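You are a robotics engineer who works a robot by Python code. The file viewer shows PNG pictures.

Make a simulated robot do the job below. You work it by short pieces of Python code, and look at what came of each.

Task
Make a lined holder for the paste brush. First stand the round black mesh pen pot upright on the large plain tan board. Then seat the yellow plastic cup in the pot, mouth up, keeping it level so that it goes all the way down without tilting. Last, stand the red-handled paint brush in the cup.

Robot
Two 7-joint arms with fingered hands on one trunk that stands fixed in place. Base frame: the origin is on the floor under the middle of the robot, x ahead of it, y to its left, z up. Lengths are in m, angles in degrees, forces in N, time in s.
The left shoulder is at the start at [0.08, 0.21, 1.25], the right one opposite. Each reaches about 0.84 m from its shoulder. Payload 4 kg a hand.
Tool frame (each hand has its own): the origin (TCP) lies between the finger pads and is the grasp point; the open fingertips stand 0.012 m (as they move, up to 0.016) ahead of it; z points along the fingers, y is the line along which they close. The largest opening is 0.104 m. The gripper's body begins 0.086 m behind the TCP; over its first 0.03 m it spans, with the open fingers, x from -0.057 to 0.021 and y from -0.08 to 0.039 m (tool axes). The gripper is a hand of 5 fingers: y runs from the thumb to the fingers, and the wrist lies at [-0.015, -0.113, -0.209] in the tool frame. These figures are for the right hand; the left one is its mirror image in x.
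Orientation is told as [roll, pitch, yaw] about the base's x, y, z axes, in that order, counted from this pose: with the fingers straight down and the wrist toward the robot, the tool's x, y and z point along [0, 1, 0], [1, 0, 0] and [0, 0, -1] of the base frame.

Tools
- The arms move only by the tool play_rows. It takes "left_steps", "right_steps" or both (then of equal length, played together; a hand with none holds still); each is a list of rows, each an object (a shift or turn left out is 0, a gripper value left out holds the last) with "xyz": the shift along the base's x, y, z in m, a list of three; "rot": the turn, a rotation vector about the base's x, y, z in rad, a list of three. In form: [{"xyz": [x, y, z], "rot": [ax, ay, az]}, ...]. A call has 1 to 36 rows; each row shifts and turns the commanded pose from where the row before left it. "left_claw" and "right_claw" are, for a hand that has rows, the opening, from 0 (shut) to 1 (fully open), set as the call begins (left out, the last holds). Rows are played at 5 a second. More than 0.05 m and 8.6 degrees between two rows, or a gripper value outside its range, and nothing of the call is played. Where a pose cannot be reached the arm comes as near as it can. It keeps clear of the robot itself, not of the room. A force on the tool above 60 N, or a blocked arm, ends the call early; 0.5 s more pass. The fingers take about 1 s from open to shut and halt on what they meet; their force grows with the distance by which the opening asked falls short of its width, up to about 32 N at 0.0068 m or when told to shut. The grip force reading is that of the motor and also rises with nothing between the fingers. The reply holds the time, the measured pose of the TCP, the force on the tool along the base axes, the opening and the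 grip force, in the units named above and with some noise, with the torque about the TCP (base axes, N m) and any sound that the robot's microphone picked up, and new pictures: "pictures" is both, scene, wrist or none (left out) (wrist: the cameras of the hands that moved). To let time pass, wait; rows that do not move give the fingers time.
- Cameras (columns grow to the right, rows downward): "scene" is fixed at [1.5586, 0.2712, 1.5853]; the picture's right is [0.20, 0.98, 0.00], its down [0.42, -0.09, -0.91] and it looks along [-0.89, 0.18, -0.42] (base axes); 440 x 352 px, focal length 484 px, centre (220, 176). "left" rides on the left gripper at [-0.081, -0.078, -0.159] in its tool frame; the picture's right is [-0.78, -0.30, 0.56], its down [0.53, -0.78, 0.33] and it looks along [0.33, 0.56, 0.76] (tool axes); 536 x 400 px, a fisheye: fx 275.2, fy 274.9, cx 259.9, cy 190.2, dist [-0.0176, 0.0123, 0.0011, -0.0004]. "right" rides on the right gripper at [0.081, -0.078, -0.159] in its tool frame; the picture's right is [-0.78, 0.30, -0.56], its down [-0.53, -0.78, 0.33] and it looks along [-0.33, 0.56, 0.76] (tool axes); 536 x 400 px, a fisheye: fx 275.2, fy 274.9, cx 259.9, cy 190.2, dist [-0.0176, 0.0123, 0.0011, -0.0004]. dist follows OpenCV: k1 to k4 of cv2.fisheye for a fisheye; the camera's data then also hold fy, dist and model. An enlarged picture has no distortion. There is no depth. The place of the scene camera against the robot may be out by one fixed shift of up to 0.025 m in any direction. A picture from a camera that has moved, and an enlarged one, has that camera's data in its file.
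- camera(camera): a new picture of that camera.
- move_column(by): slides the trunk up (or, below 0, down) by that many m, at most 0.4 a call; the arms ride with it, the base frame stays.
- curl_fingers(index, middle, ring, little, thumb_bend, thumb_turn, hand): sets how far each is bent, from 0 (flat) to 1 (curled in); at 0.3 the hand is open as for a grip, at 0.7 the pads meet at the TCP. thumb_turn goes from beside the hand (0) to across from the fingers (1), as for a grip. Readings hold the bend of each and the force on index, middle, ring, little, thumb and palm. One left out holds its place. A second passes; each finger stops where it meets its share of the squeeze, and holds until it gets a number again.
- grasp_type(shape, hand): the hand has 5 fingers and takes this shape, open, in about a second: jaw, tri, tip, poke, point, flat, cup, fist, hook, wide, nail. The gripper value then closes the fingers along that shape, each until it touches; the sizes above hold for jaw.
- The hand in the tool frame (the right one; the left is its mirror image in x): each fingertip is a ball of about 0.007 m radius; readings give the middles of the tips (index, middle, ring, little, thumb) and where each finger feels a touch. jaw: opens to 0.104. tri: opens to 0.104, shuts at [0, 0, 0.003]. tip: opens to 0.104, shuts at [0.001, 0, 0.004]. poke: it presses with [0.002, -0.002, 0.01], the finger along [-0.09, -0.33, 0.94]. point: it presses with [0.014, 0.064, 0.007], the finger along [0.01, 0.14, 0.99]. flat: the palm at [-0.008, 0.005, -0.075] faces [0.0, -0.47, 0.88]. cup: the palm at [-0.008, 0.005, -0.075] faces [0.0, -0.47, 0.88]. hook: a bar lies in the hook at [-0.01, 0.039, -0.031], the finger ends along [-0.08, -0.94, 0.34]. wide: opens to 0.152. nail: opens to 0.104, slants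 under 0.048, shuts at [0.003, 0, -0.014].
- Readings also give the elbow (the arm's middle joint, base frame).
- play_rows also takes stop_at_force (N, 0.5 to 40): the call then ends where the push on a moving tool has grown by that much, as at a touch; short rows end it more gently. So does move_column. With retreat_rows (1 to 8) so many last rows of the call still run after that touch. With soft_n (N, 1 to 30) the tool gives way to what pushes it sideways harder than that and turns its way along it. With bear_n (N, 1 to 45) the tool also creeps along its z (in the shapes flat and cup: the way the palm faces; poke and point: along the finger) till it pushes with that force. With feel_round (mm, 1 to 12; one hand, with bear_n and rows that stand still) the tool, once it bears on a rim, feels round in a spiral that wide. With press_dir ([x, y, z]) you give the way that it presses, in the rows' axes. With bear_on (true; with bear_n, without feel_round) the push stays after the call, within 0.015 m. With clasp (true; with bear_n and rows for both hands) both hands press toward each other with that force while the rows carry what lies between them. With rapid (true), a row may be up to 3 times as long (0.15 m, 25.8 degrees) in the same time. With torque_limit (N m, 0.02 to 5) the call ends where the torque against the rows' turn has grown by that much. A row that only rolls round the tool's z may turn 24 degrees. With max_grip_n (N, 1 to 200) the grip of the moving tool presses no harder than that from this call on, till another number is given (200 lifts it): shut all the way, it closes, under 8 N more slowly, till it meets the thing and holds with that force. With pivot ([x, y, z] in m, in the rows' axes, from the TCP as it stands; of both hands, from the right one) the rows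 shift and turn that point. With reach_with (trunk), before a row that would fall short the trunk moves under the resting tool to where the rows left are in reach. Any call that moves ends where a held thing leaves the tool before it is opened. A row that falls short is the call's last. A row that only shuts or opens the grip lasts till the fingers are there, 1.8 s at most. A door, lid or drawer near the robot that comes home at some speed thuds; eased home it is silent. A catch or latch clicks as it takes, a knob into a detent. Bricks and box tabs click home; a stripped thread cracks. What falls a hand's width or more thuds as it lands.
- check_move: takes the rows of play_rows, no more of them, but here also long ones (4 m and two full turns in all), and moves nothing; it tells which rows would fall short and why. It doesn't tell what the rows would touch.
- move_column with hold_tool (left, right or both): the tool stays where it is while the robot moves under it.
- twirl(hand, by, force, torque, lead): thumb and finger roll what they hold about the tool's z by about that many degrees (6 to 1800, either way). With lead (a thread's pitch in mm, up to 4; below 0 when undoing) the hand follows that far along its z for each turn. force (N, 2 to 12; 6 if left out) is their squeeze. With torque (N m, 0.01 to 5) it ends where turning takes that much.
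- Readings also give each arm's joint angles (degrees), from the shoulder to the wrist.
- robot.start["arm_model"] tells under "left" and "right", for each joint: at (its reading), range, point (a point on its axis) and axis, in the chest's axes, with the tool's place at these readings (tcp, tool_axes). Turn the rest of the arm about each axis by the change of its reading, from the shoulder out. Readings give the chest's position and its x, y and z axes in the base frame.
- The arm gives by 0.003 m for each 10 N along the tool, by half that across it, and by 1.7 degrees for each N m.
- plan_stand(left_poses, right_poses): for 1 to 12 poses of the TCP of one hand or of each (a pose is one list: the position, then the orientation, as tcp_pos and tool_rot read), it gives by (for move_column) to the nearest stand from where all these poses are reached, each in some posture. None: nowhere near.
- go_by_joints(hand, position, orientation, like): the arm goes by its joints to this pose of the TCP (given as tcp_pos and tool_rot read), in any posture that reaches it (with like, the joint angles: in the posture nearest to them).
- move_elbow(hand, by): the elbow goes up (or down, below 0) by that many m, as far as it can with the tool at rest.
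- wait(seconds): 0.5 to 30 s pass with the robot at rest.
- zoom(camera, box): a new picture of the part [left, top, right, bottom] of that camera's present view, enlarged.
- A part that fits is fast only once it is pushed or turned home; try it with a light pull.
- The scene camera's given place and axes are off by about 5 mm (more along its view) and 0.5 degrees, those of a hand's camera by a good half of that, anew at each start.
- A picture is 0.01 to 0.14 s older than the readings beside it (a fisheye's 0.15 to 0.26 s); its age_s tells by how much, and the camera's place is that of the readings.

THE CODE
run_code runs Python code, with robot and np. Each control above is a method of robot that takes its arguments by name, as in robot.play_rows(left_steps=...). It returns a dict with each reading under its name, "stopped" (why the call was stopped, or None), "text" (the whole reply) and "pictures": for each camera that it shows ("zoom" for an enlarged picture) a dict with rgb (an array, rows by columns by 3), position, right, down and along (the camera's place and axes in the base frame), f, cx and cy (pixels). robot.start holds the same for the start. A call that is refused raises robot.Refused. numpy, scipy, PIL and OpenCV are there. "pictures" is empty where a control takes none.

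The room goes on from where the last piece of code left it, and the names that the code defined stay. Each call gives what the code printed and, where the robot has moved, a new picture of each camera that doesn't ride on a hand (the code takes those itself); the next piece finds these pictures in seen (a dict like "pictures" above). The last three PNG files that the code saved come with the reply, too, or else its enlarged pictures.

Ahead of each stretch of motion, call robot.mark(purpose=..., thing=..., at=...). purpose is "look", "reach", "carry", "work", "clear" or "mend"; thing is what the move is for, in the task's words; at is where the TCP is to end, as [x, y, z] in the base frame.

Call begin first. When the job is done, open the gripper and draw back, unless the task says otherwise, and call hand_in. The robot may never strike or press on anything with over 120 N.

Request:
begin()

```text
The code runs in /workdir/runs/start0.
time_s: 0.0
left_tcp_pos: [0.3698, 0.4629, 1.2757]
left_tool_rot: [-0.2, 0.1, 0.2]
left_force: [-1.1, -0.3, -0.2]
left_moment: [-0.03, 0.01, 0.01]
left_finger_gap: 0.1038
left_grip_force: 0.1
left_shape: jaw
left_bend: [0.3, 0.3, 0.3, 0.3, 0.3, 0.97]
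left_finger forces: [0.1, 0.0, 0.1, 0.0, 0.2, 0.0]
left_fingertips: [[-0.0064, 0.0583, 0.003], [0.011, 0.0592, 0.0041], [0.0284, 0.0597, 0.0001], [0.0425, 0.0568, -0.0184], [-0.0002, -0.0586, 0.0018]]
left_joint angles: [80.9, 87.9, -27.6, 89.8, 82.0, -115.3, 2.5]
left_elbow: [0.1178, 0.5069, 1.2198]
right_tcp_pos: [0.4561, 0.0446, 1.2848]
right_tool_rot: [-0.1, 0.0, 0.1]
right_force: [0.3, 1.0, 0.2]
right_moment: [0.01, 0.04, -0.01]
right_finger_gap: 0.1037
right_grip_force: 0.0
right_shape: jaw
right_bend: [0.3, 0.3, 0.3, 0.3, 0.3, 0.97]
right_finger forces: [0.0, 0.1, 0.0, 0.0, 0.0, 0.1]
right_fingertips: [[0.0064, 0.058, 0.0034], [-0.0108, 0.059, 0.004], [-0.0278, 0.0591, 0.0001], [-0.0438, 0.0571, -0.0191], [0.0002, -0.059, 0.0021]]
right_joint angles: [0.6, 110.2, -59.6, 81.1, 66.5, -115.4, 70.6]
right_elbow: [0.3658, -0.23, 1.3446]
trunk travel left (down, up): [-0.625, 0.215]
chest position: [0.0031, 0.0025, 1.2496]
chest axes: [[1.0, -0.0002, -0.0023], [0.0002, 1.0, -0.0016], [0.0023, 0.0016, 1.0]]
at 0 s; pictures: scene
```

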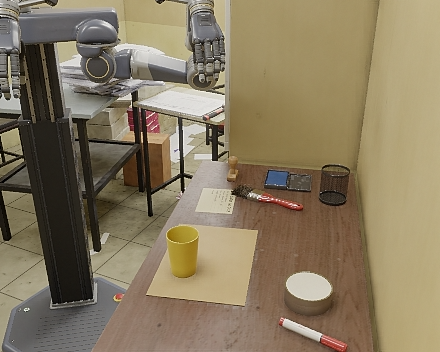

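```python
import json, os
from PIL import Image
print(robot.start.keys())
print(robot.start['arm_model'])
def save(p,name,scale=1):
    im=Image.fromarray(p['rgb'])
    if scale!=1: im=im.resize((int(im.width*scale),int(im.height*scale)),Image.LANCZOS)
    im.save(name)
def meta(p): return {k:(np.round(v,4).tolist() if not isinstance(v,str) else v) for k,v in p.items() if k!='rgb'}
S=robot.camera(camera='scene')['pictures']['scene']; print(meta(S))
L0=robot.camera(camera='left')['pictures']['left']; print(meta(L0))
R0=robot.camera(camera='right')['pictures']['right']; print(meta(R0))
save(S,'s.png',3); save(L0,'l.png',2); save(R0,'r.png',2)
```

```text
dict_keys(['stopped', 'text', 'time_s', 'left_tcp_pos', 'left_tool_rot', 'left_force', 'left_moment', 'left_finger_gap', 'left_grip_force', 'left_shape', 'left_bend', 'left_finger forces', 'left_fingertips', 'left_joint angles', 'left_elbow', 'right_tcp_pos', 'right_tool_rot', 'right_force', 'right_moment', 'right_finger_gap', 'right_grip_force', 'right_shape', 'right_bend', 'right_finger forces', 'right_fingertips', 'right_joint angles', 'right_elbow', 'trunk travel left (down, up)', 'chest position', 'chest axes', 'pictures', 'arm_model'])
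{'left': {'at': [80.9, 87.91, -27.6, 89.77, 82.03, -115.33, 2.54], 'range': [[-107.0, 107.0], [-66.0, 124.0], [-147.0, 147.0], [2.0, 147.0], [-164.0, 164.0], [-115.0, 115.0], [-172.0, 172.0]], 'point': [[0.077, 0.2079, 0.0706], [0.0772, 0.208, 0.0006], [0.0914, 0.2968, -0.0025], [0.1154, 0.5049, -0.0275], [0.1565, 0.4815, 0.0584], [0.2506, 0.4735, 0.2392], [0.2929, 0.4736, 0.1834]], 'axis': [[-0.0023, -0.0016, 1.0], [0.9874, -0.1581, 0.002], [-0.1581, -0.9868, 0.0345], [0.8734, -0.156, -0.4613], [-0.4612, 0.0389, -0.8865], [-0.0336, -0.9991, -0.0263], [-0.6041, -0.0006, 0.7969]], 'slides': [False, False, False, False, False, False, False], 'tcp': [0.3647, 0.4586, 0.0303], 'tool_axes': [[-0.0017, 1.0, -0.0005], [1.0, 0.0017, 0.0028], [0.0028, -0.0005, -1.0]]}, 'right': {'at': [0.56, 110.2, -59.56, 81.08, 66.45, -115.38, 70.62], 'range': [[-107.0, 107.0], [-66.0, 124.0], [-147.0, 147.0], [2.0, 147.0], [-164.0, 164.0], [-115.0, 115.0], [-172.0, 172.0]], 'point': [[0.077, -0.2121, 0.0699], [0.0772, -0.212, -0.0001], [0.1615, -0.2128, 0.0312], [0.3618, -0.2321, 0.0946], [0.3408, -0.1476, 0.1396], [0.3367, 0.0261, 0.2466], [0.379, 0.0262, 0.1908]], 'axis': [[0.0023, 0.0016, -1.0], [-0.0098, -1.0, -0.0016], [0.9377, -0.0097, 0.3474], [-0.3045, -0.5049, 0.8077], [-0.0201, 0.8512, 0.5245], [0.7514, -0.3332, 0.5696], [0.6046, 0.0017, -0.7965]], 'slides': [False, False, False, False, False, False, False], 'tcp': [0.4509, 0.0415, 0.0378], 'tool_axes': [[0.0001, 1.0, 0.0022], [1.0, -0.0002, 0.0035], [0.0035, 0.0022, -1.0]]}}
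{'position': [1.5586, 0.2712, 1.5853], 'right': [0.201, 0.9796, 0.0], 'down': [0.4156, -0.0853, -0.9056], 'along': [-0.8871, 0.182, -0.4242], 'f': 483.6, 'cx': 220.0, 'cy': 176.0, 'age_s': 0.094}
{'position': [0.2927, 0.3808, 1.4377], 'right': [-0.2961, -0.7777, -0.5545], 'down': [-0.7776, 0.5334, -0.3328], 'along': [0.5547, 0.3326, -0.7627], 'f': 275.2, 'cx': 259.9, 'cy': 190.2, 'fy': 274.9, 'dist': [-0.0176, 0.0123, 0.0011, -0.0004], 'model': 'fisheye', 'age_s': 0.198}
{'position': [0.3806, 0.1285, 1.4451], 'right': [0.2956, -0.7756, 0.5578], 'down': [-0.7782, -0.5341, -0.3304], 'along': [0.5541, -0.3364, -0.7614], 'f': 275.2, 'cx': 259.9, 'cy': 190.2, 'fy': 274.9, 'dist': [-0.0176, 0.0123, 0.0011, -0.0004], 'model': 'fisheye', 'age_s': 0.243}
at 0 s; pictures: s.png, l.png, r.png
```

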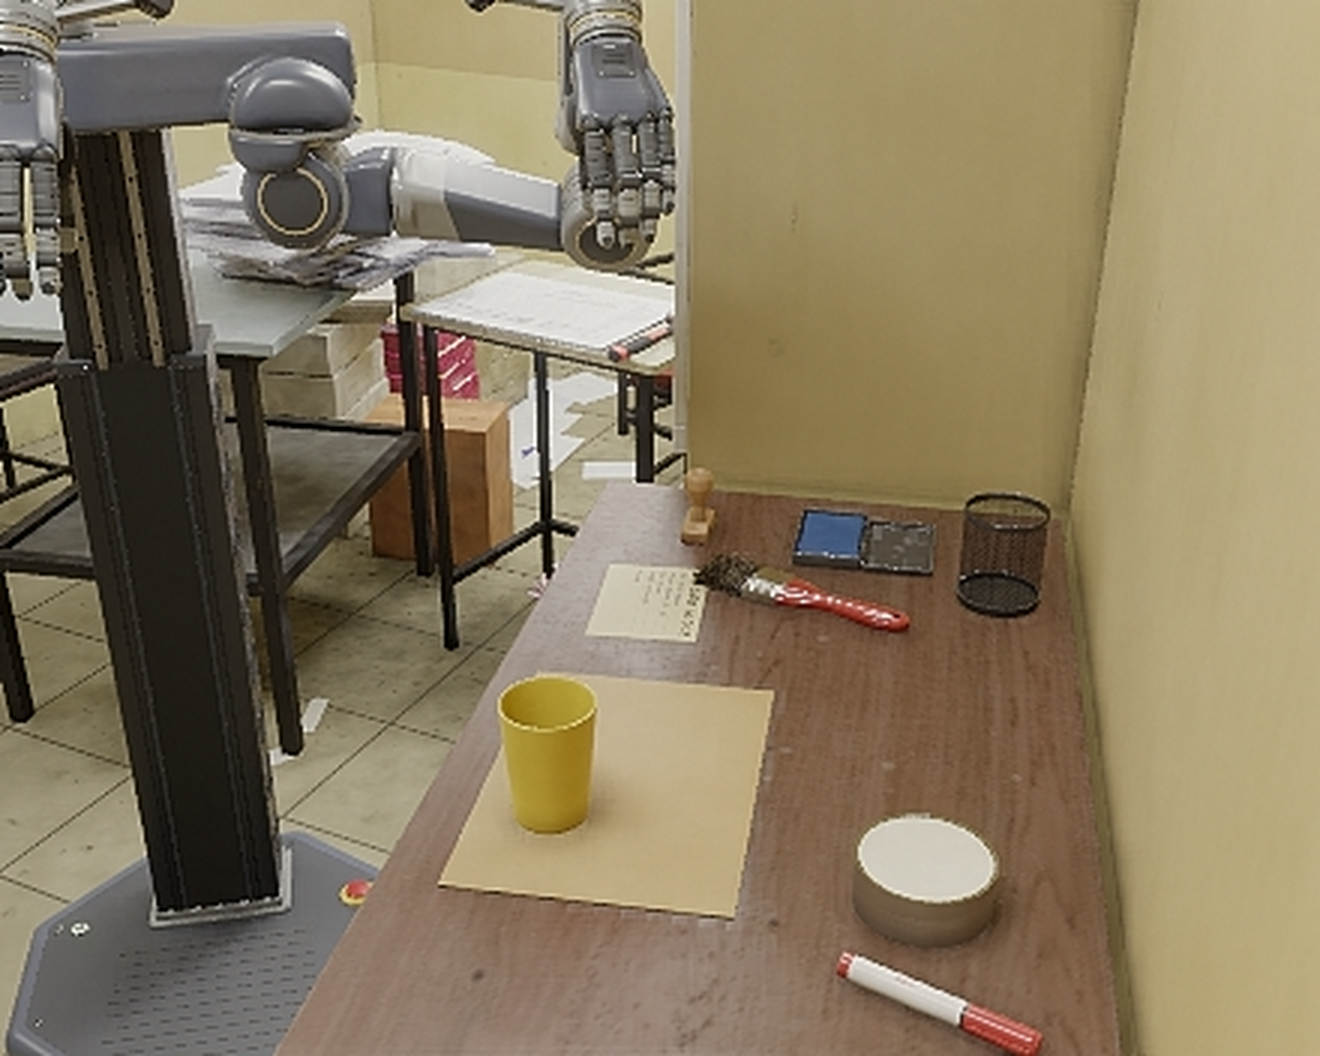

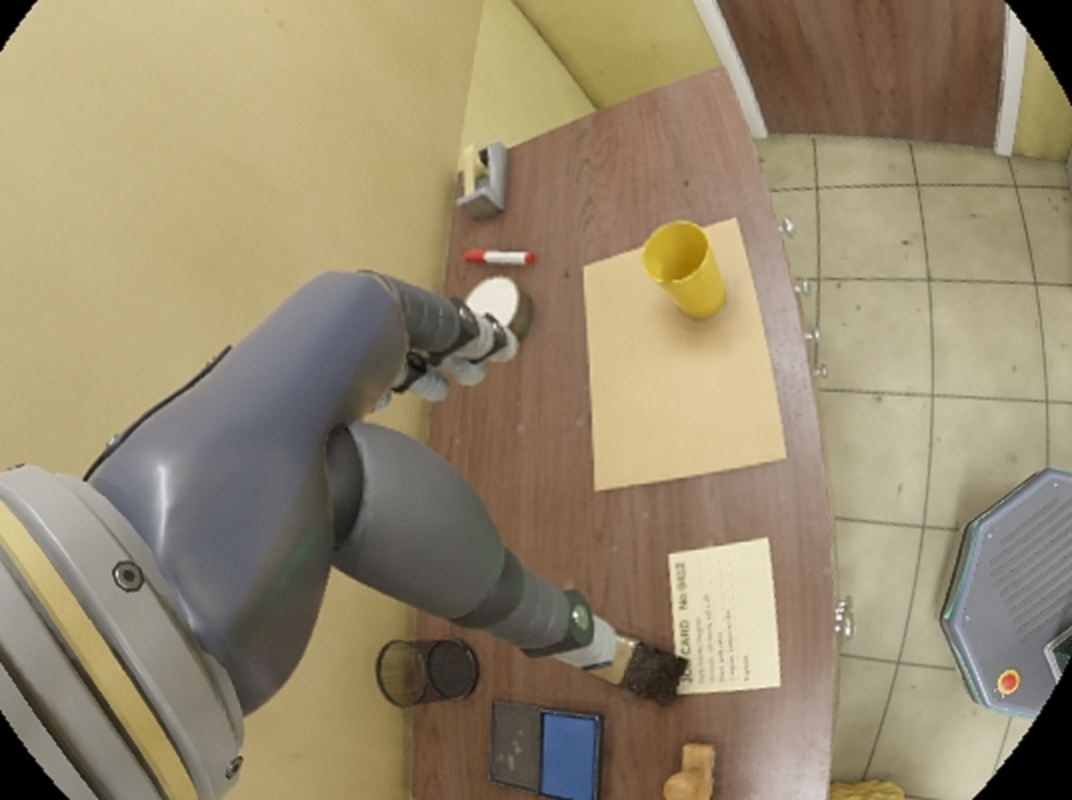

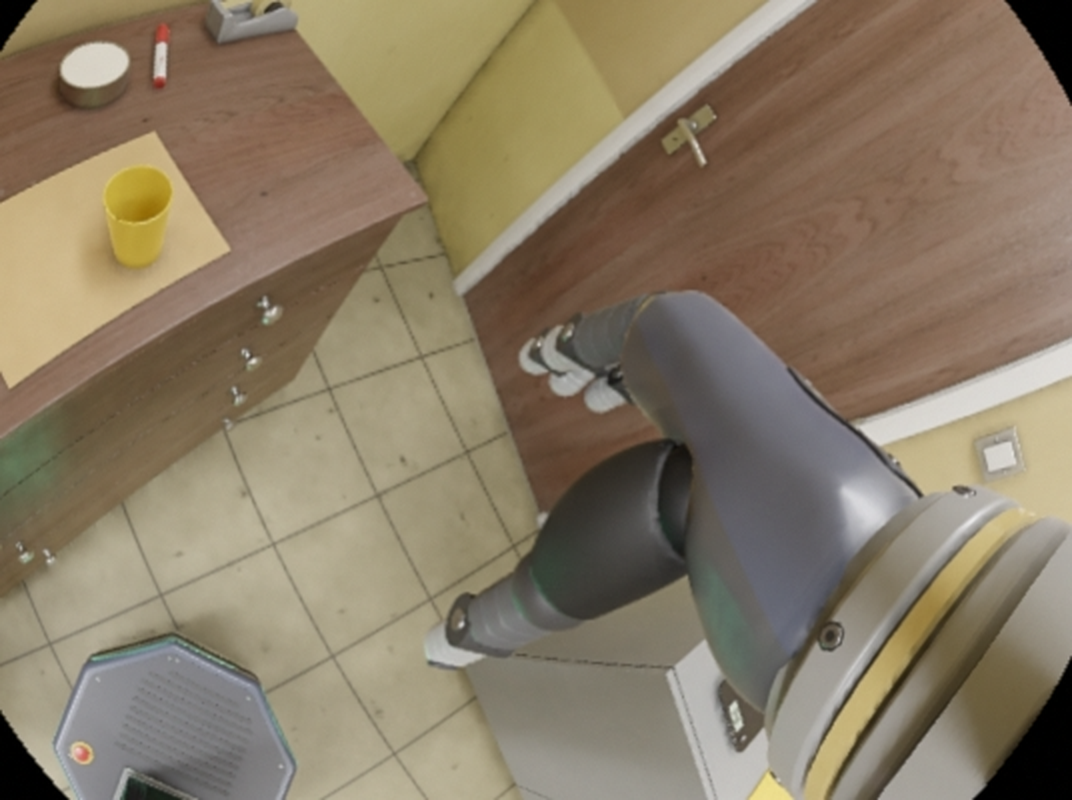

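```python
import cv2
def zoom(cam,box,name=None):
    r=robot.zoom(camera=cam,box=box); p=r['pictures']['zoom']
    if name: save(p,name)
    return p
Zpot=zoom('scene',[297,150,373,226],'zp.png'); print(meta(Zpot),Zpot['rgb'].shape)
Zcup=zoom('scene',[145,214,221,290],'zc.png'); print(meta(Zcup))
Zbr=zoom('scene',[225,160,310,230],'zb.png'); print(meta(Zbr),Zbr['rgb'].shape)
```

```text
{'position': [1.5586, 0.2712, 1.5853], 'right': [0.201, 0.9796, 0.0], 'down': [0.4156, -0.0853, -0.9056], 'along': [-0.8871, 0.182, -0.4242], 'f': 2239.6, 'cx': -312.6, 'cy': 120.4, 'age_s': 0.094} (352, 440, 3)
{'position': [1.5586, 0.2712, 1.5853], 'right': [0.201, 0.9796, 0.0], 'down': [0.4156, -0.0853, -0.9056], 'along': [-0.8871, 0.182, -0.4242], 'f': 2239.6, 'cx': 391.4, 'cy': -176.0, 'age_s': 0.094}
{'position': [1.5586, 0.2712, 1.5853], 'right': [0.201, 0.9796, 0.0], 'down': [0.4156, -0.0853, -0.9056], 'along': [-0.8871, 0.182, -0.4242], 'f': 2431.6, 'cx': -18.9, 'cy': 80.5, 'age_s': 0.094} (352, 440, 3)
at 0 s; pictures: zp.png, zc.png, zb.png
```

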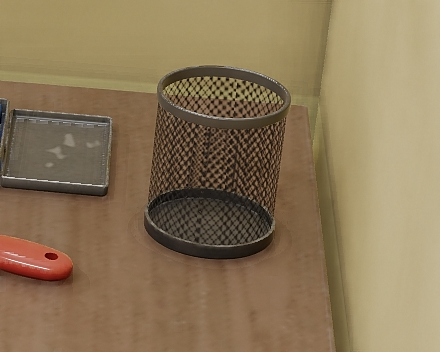

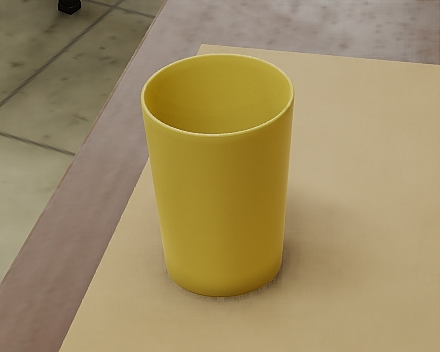

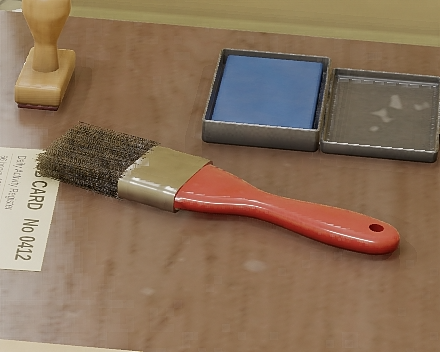

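```python
def save2(p,name,scale=2): save(p,name,scale)
LZpot=zoom('left',[175,300,255,364]); print(meta(LZpot)); save(LZpot,'a.png',2)
LZcup=zoom('left',[305,100,385,164]); print(meta(LZcup)); save(LZcup,'b.png',2)
RZcup=zoom('right',[30,75,110,139]); print(meta(RZcup)); save(RZcup,'c.png',2)
```

```text
{'position': [0.2927, 0.3808, 1.4377], 'right': [-0.2961, -0.7777, -0.5545], 'down': [-0.7776, 0.5334, -0.3328], 'along': [0.5547, 0.3326, -0.7627], 'f': 1506.3, 'cx': 564.4, 'cy': -629.8, 'age_s': 0.198}
{'position': [0.2927, 0.3808, 1.4377], 'right': [-0.2961, -0.7777, -0.5545], 'down': [-0.7776, 0.5334, -0.3328], 'along': [0.5547, 0.3326, -0.7627], 'f': 1549.7, 'cx': -257.5, 'cy': 628.8, 'age_s': 0.198}
{'position': [0.3806, 0.1285, 1.4451], 'right': [0.2956, -0.7756, 0.5578], 'down': [-0.7782, -0.5341, -0.3304], 'along': [0.5541, -0.3364, -0.7614], 'f': 885.3, 'cx': 1082.7, 'cy': 632.9, 'age_s': 0.243}
at 0 s; pictures: a.png, b.png, c.png
```

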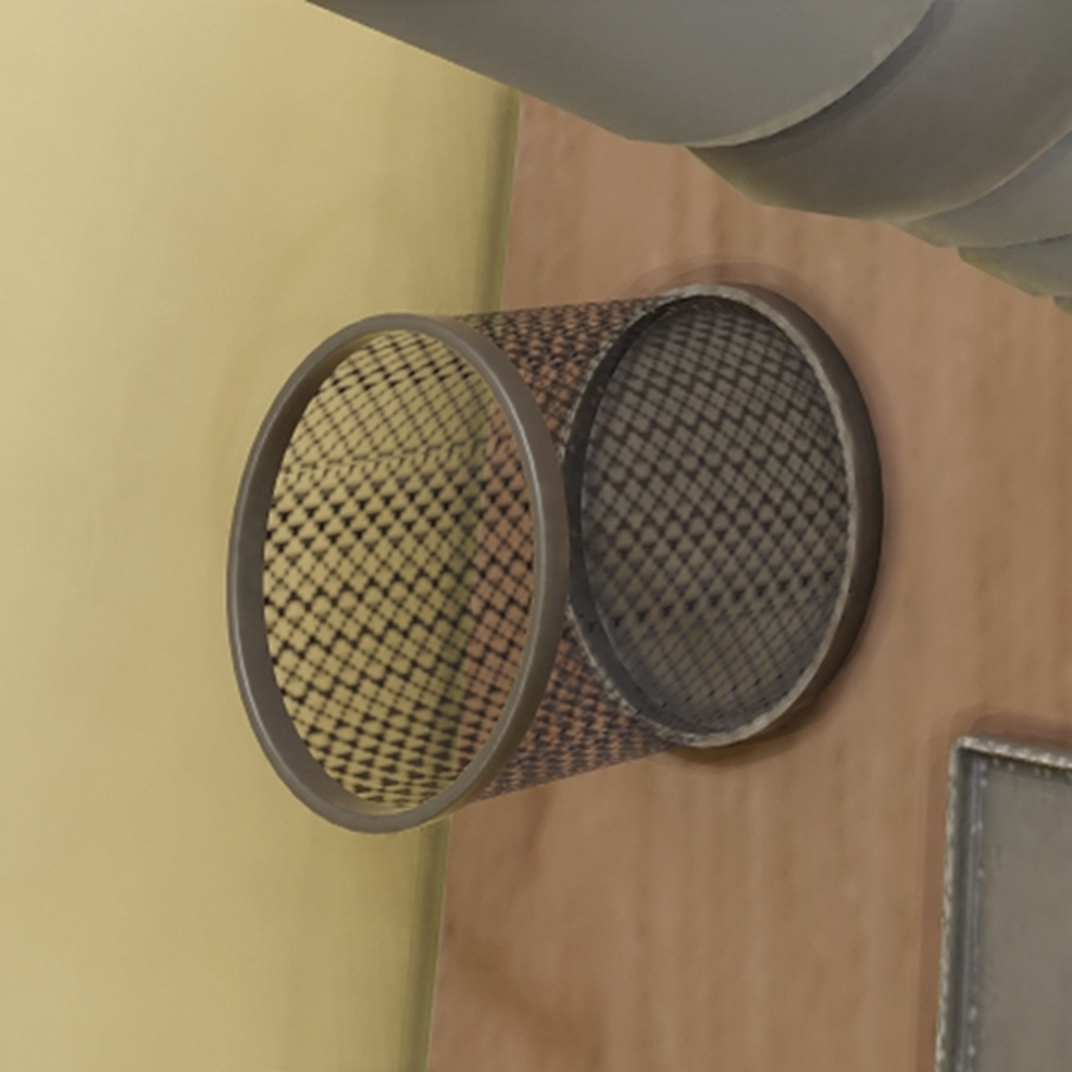

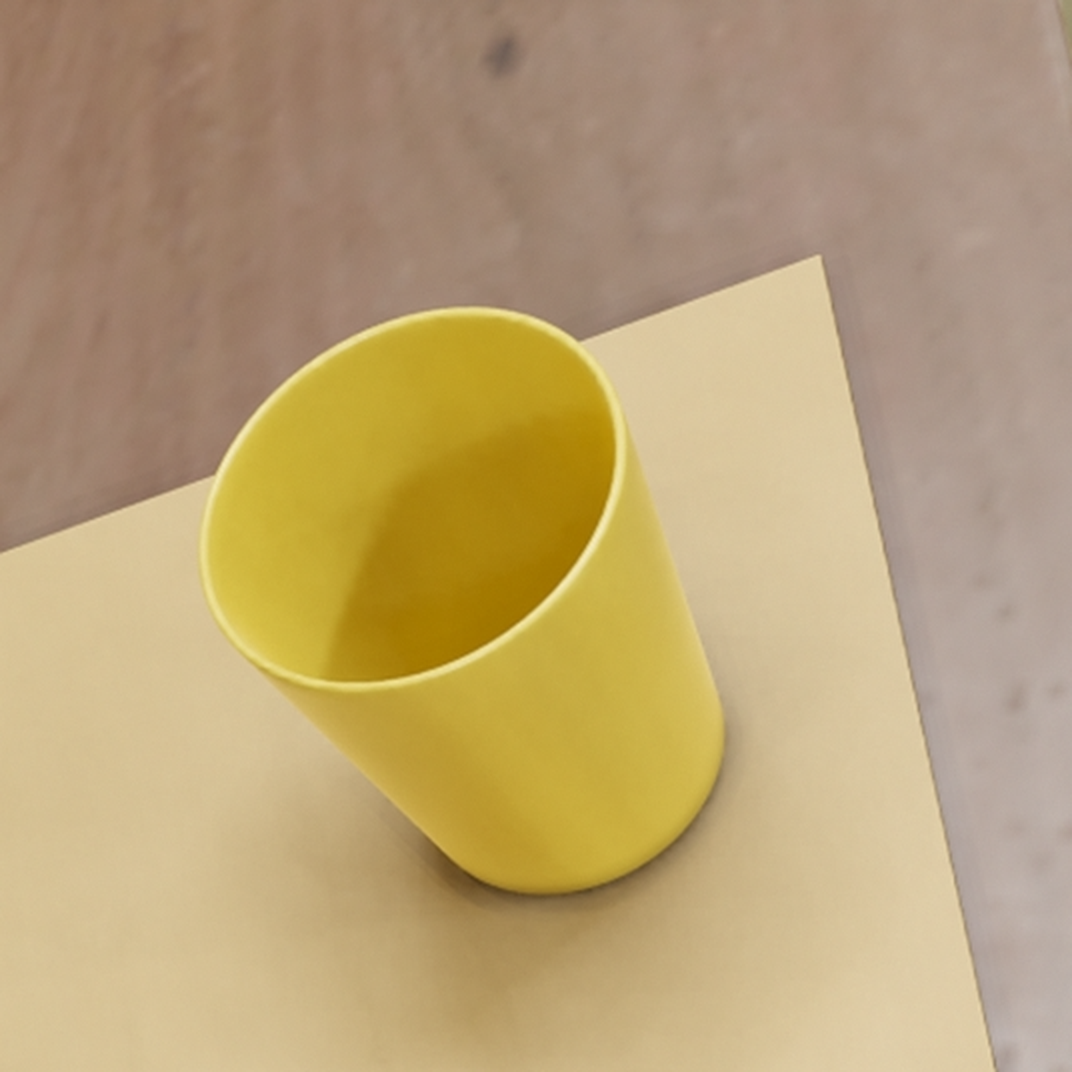

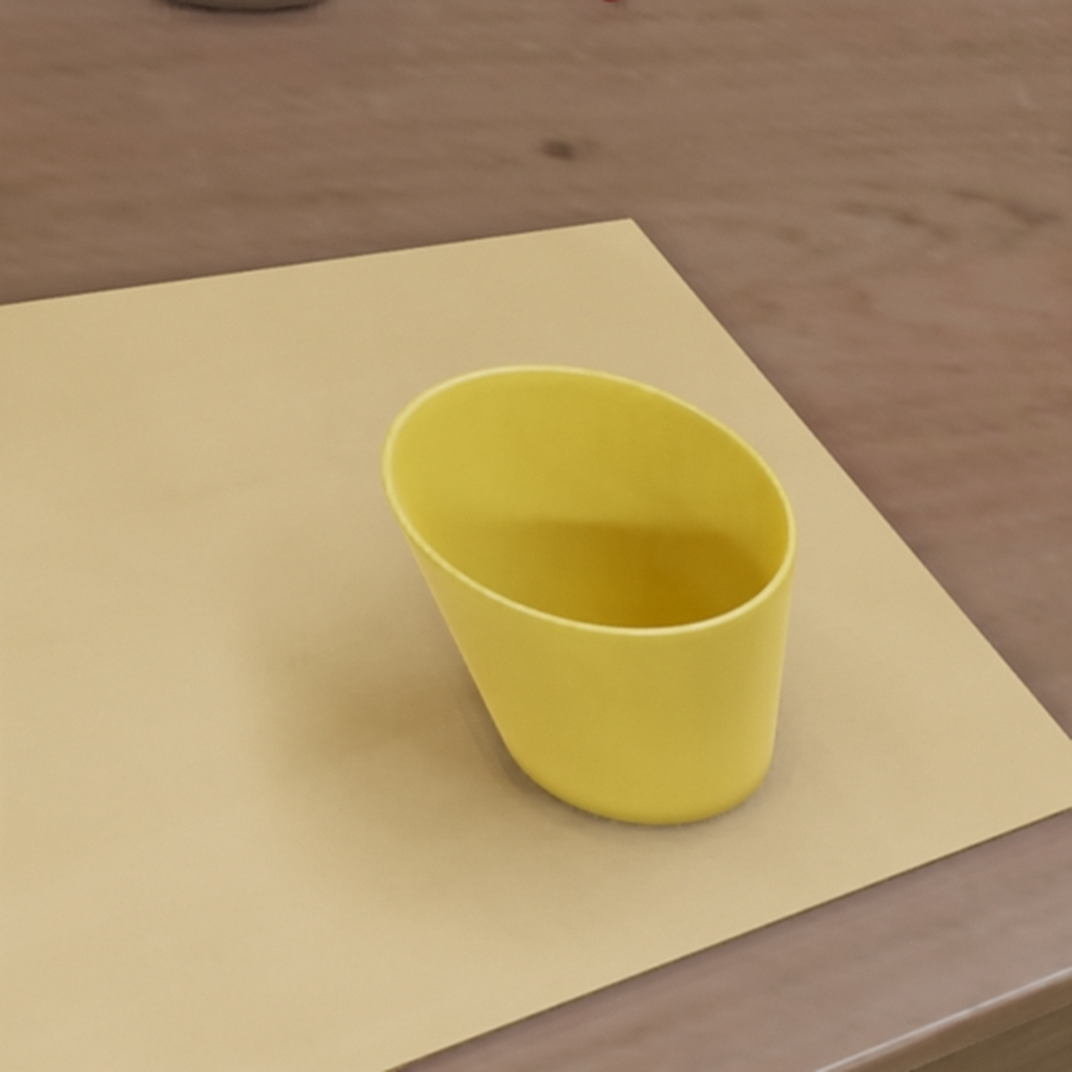

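```python
from scipy.optimize import least_squares
from scipy.spatial.transform import Rotation as Rot
A=np.array
def axes(p): return A([p['right'],p['down'],p['along']],float)
def ray(p,uv):
    u,v=uv
    if p.get('model')=='fisheye':
        K=A([[p['f'],0,p['cx']],[0,p['fy'],p['cy']],[0,0,1.]])
        xy=cv2.fisheye.undistortPoints(A([[[u,v]]],float),K,A(p['dist'],float))[0,0]
    else: xy=A([(u-p['cx'])/p['f'],(v-p['cy'])/p['f']])
    d=axes(p).T@A([xy[0],xy[1],1]); return A(p['position'],float),d/np.linalg.norm(d)
def proj(p,X):
    X=np.atleast_2d(X); c=(X-A(p['position']))@axes(p).T
    if p.get('model')=='fisheye':
        r=np.hypot(c[:,0],c[:,1]); th=np.arctan2(r,c[:,2]); k=p['dist']
        td=th*(1+k[0]*th**2+k[1]*th**4+k[2]*th**6+k[3]*th**8)
        return np.c_[p['f']*td*c[:,0]/r+p['cx'],p['fy']*td*c[:,1]/r+p['cy']]
    return np.c_[p['f']*c[:,0]/c[:,2]+p['cx'],p['f']*c[:,1]/c[:,2]+p['cy']]
def onz(p,uv,z):
    o,d=ray(p,uv); return o+d*(z-o[2])/d[2]
def tri(*obs):
    M=np.zeros((3,3));b=np.zeros(3);rs=[ray(p,uv) for p,uv in obs]
    for o,d in rs:
        P=np.eye(3)-np.outer(d,d);M+=P;b+=P@o
    X=np.linalg.solve(M,b)
    return X,[round(float(np.linalg.norm(np.cross(X-o,d))),4) for o,d in rs]
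np.set_printoptions(precision=4,suppress=True)
# board corners
print('far near-edge',tri((S,(440/3,884/3)),(L0,(737/2,218/2)),(R0,(230/2,249/2))))
print('far wall',tri((S,(734/3,917/3)),(L0,(584/2,267/2)),(R0,(154/2,132/2))))
print('near wall',tri((S,(774/3,691/3)),(L0,(595/2,490/2))))
print('near edge',tri((S,(537/3,672/3)),(L0,(786/2,458/2)),(R0,(10/2,388/2))))
print('cup rim',tri((Zcup,(218,94)),(LZcup,(414/2,499/2)),(RZcup,(589/2,500/2))))
print('cup rim LR',tri((LZcup,(414/2,499/2)),(RZcup,(589/2,500/2))))
print('pot rim',tri((Zpot,(224,93)),(LZpot,(392/2,572/2))))
print('pot base',tri((Zpot,(210,218)),(LZpot,(715/2,515/2))))
print('knot',tri((S,(478/3,975/3)),(LZcup,(502/2,54/2)),(R0,(263/2,193/2))))
```

```text
far near-edge (array([0.6981, 0.2786, 0.9029]), [0.0059, 0.0027, 0.0032])
far wall (array([0.7766, 0.4751, 0.8993]), [0.0107, 0.0037, 0.0075])
near wall (array([0.5013, 0.5833, 0.9083]), [0.008, 0.008])
near edge (array([0.4274, 0.3826, 0.9075]), [0.0081, 0.0025, 0.0077])
cup rim (array([0.6305, 0.3676, 1.0019]), [0.0084, 0.0028, 0.0058])
cup rim LR (array([0.6339, 0.3645, 0.9961]), [0.0006, 0.0006])
pot rim (array([0.3762, 0.8478, 0.9977]), [0.0123, 0.0123])
pot base (array([0.3761, 0.8471, 0.9105]), [0.0122, 0.0122])
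knot (array([0.7933, 0.2975, 0.8985]), [0.0057, 0.0027, 0.0037])
at 0 s; pictures: none, as the robot has not moved
```

```python
def Rtool(rpy):
    R0_=A([[0,1,0],[1,0,0],[0,0,-1.]]).T
    return Rot.from_euler('xyz',rpy,degrees=True).as_matrix()@R0_
def rpy_of(R):
    R0_=A([[0,1,0],[1,0,0],[0,0,-1.]]).T
    return Rot.from_matrix(R@R0_.T).as_euler('xyz',degrees=True)
st=robot.start
def tips(st,h): return A(st[h+'_tcp_pos'])+A(st[h+'_fingertips'])@Rtool(st[h+'_tool_rot']).T
def draw(p,pts,name,scale=2,col=(255,0,0),r=3):
    im=cv2.resize(p['rgb'],None,fx=scale,fy=scale,interpolation=cv2.INTER_CUBIC).copy()
    if not isinstance(pts,list): pts=[pts]
    cols=[(255,0,0),(0,255,0),(0,128,255),(255,0,255),(0,255,255)]
    for i,P in enumerate(pts):
        for u,v in proj(p,P):
            if np.isfinite(u) and abs(u)<5000 and abs(v)<5000: cv2.circle(im,(int(round((u+.5)*scale-.5)),int(round((v+.5)*scale-.5))),r,cols[i%5],-1)
    Image.fromarray(im).save(name)
ZL=zoom('scene',[170,35,245,95]); draw(ZL,tips(st,'left'),'a.png')
ZR=zoom('scene',[0,50,75,110]); draw(ZR,tips(st,'right'),'b.png')
print(tips(st,'left'),tips(st,'right'))
ZB=zoom('scene',[135,205,275,317]); save(ZB,'c.png',3)
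```

```text
[[0.4281 0.4567 1.2726]
 [0.429  0.4741 1.2715]
 [0.4294 0.4915 1.2754]
 [0.4265 0.5057 1.2939]
 [0.3112 0.4625 1.274 ]] [[0.5141 0.0511 1.2814]
 [0.5151 0.0339 1.2808]
 [0.5152 0.0169 1.2847]
 [0.5133 0.0009 1.304 ]
 [0.3971 0.0447 1.2827]]
at 0 s; pictures: a.png, b.png, c.png
```

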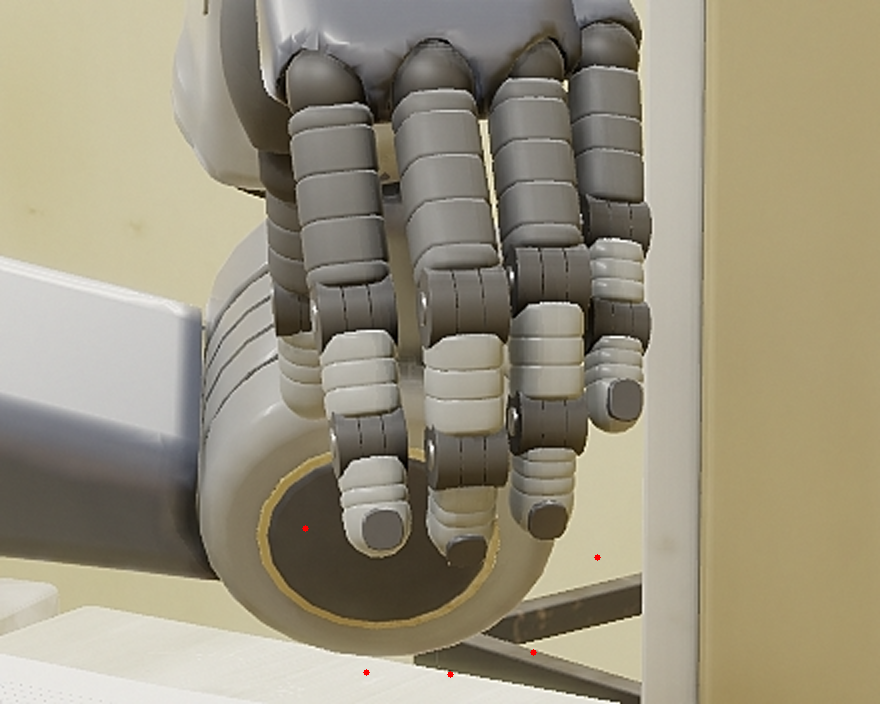

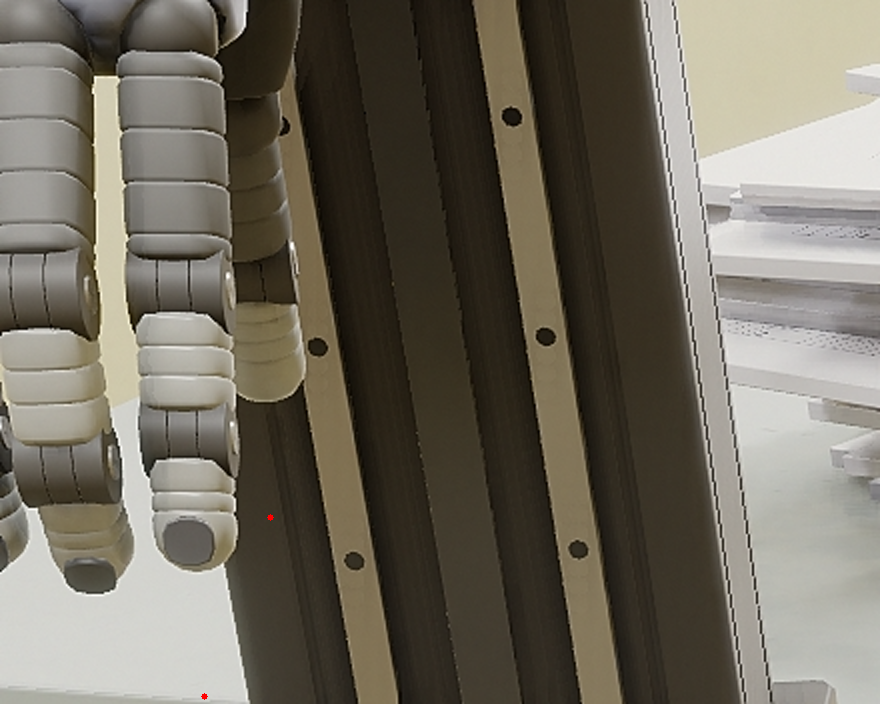

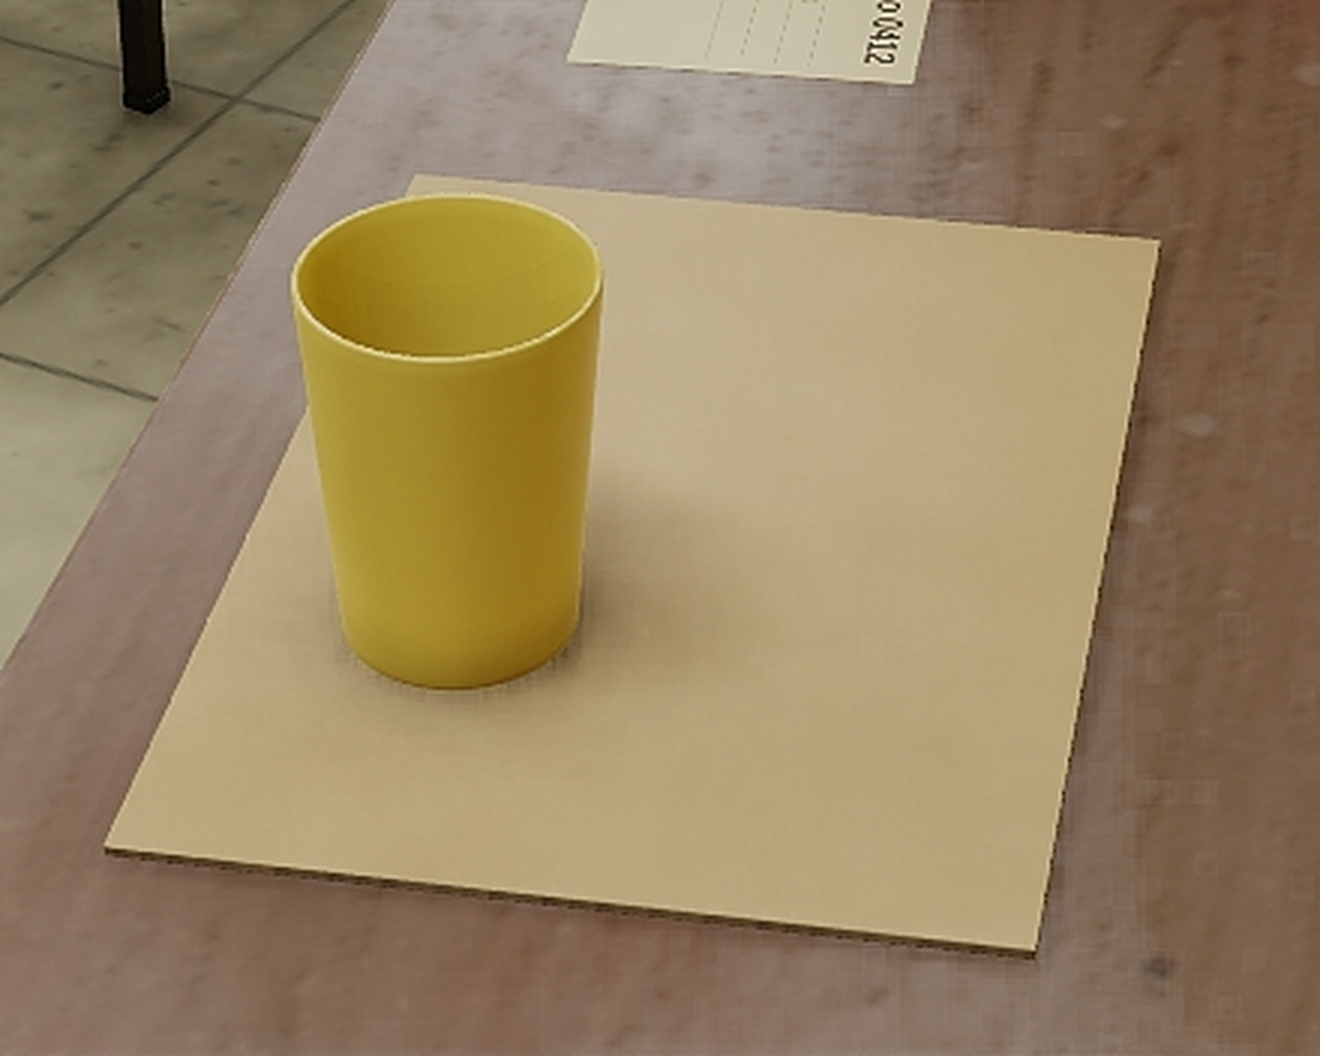

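```python
LZB=zoom('left',[270,95,420,255]); save(LZB,'a.png',2); print(meta(LZB),LZB['rgb'].shape)
LZC=zoom('left',[235,255,400,400]); save(LZC,'b.png',2); print(meta(LZC),LZC['rgb'].shape)
ZC=zoom('scene',[185,145,325,225]); save(ZC,'c.png',3); print(meta(ZC),ZC['rgb'].shape)
```

```text
{'position': [0.2927, 0.3808, 1.4377], 'right': [-0.2961, -0.7777, -0.5545], 'down': [-0.7776, 0.5334, -0.3328], 'along': [0.5547, 0.3326, -0.7627], 'f': 778.6, 'cx': -17.4, 'cy': 322.3, 'age_s': 0.198} (536, 536, 3)
{'position': [0.2927, 0.3808, 1.4377], 'right': [-0.2961, -0.7777, -0.5545], 'down': [-0.7776, 0.5334, -0.3328], 'along': [0.5547, 0.3326, -0.7627], 'f': 625.2, 'cx': 74.7, 'cy': -150.9, 'age_s': 0.198} (536, 536, 3)
{'position': [1.5586, 0.2712, 1.5853], 'right': [0.201, 0.9796, 0.0], 'down': [0.4156, -0.0853, -0.9056], 'along': [-0.8871, 0.182, -0.4242], 'f': 1519.7, 'cx': 110.0, 'cy': 147.7, 'age_s': 0.094} (352, 440, 3)
at 0 s; pictures: a.png, b.png, c.png
```

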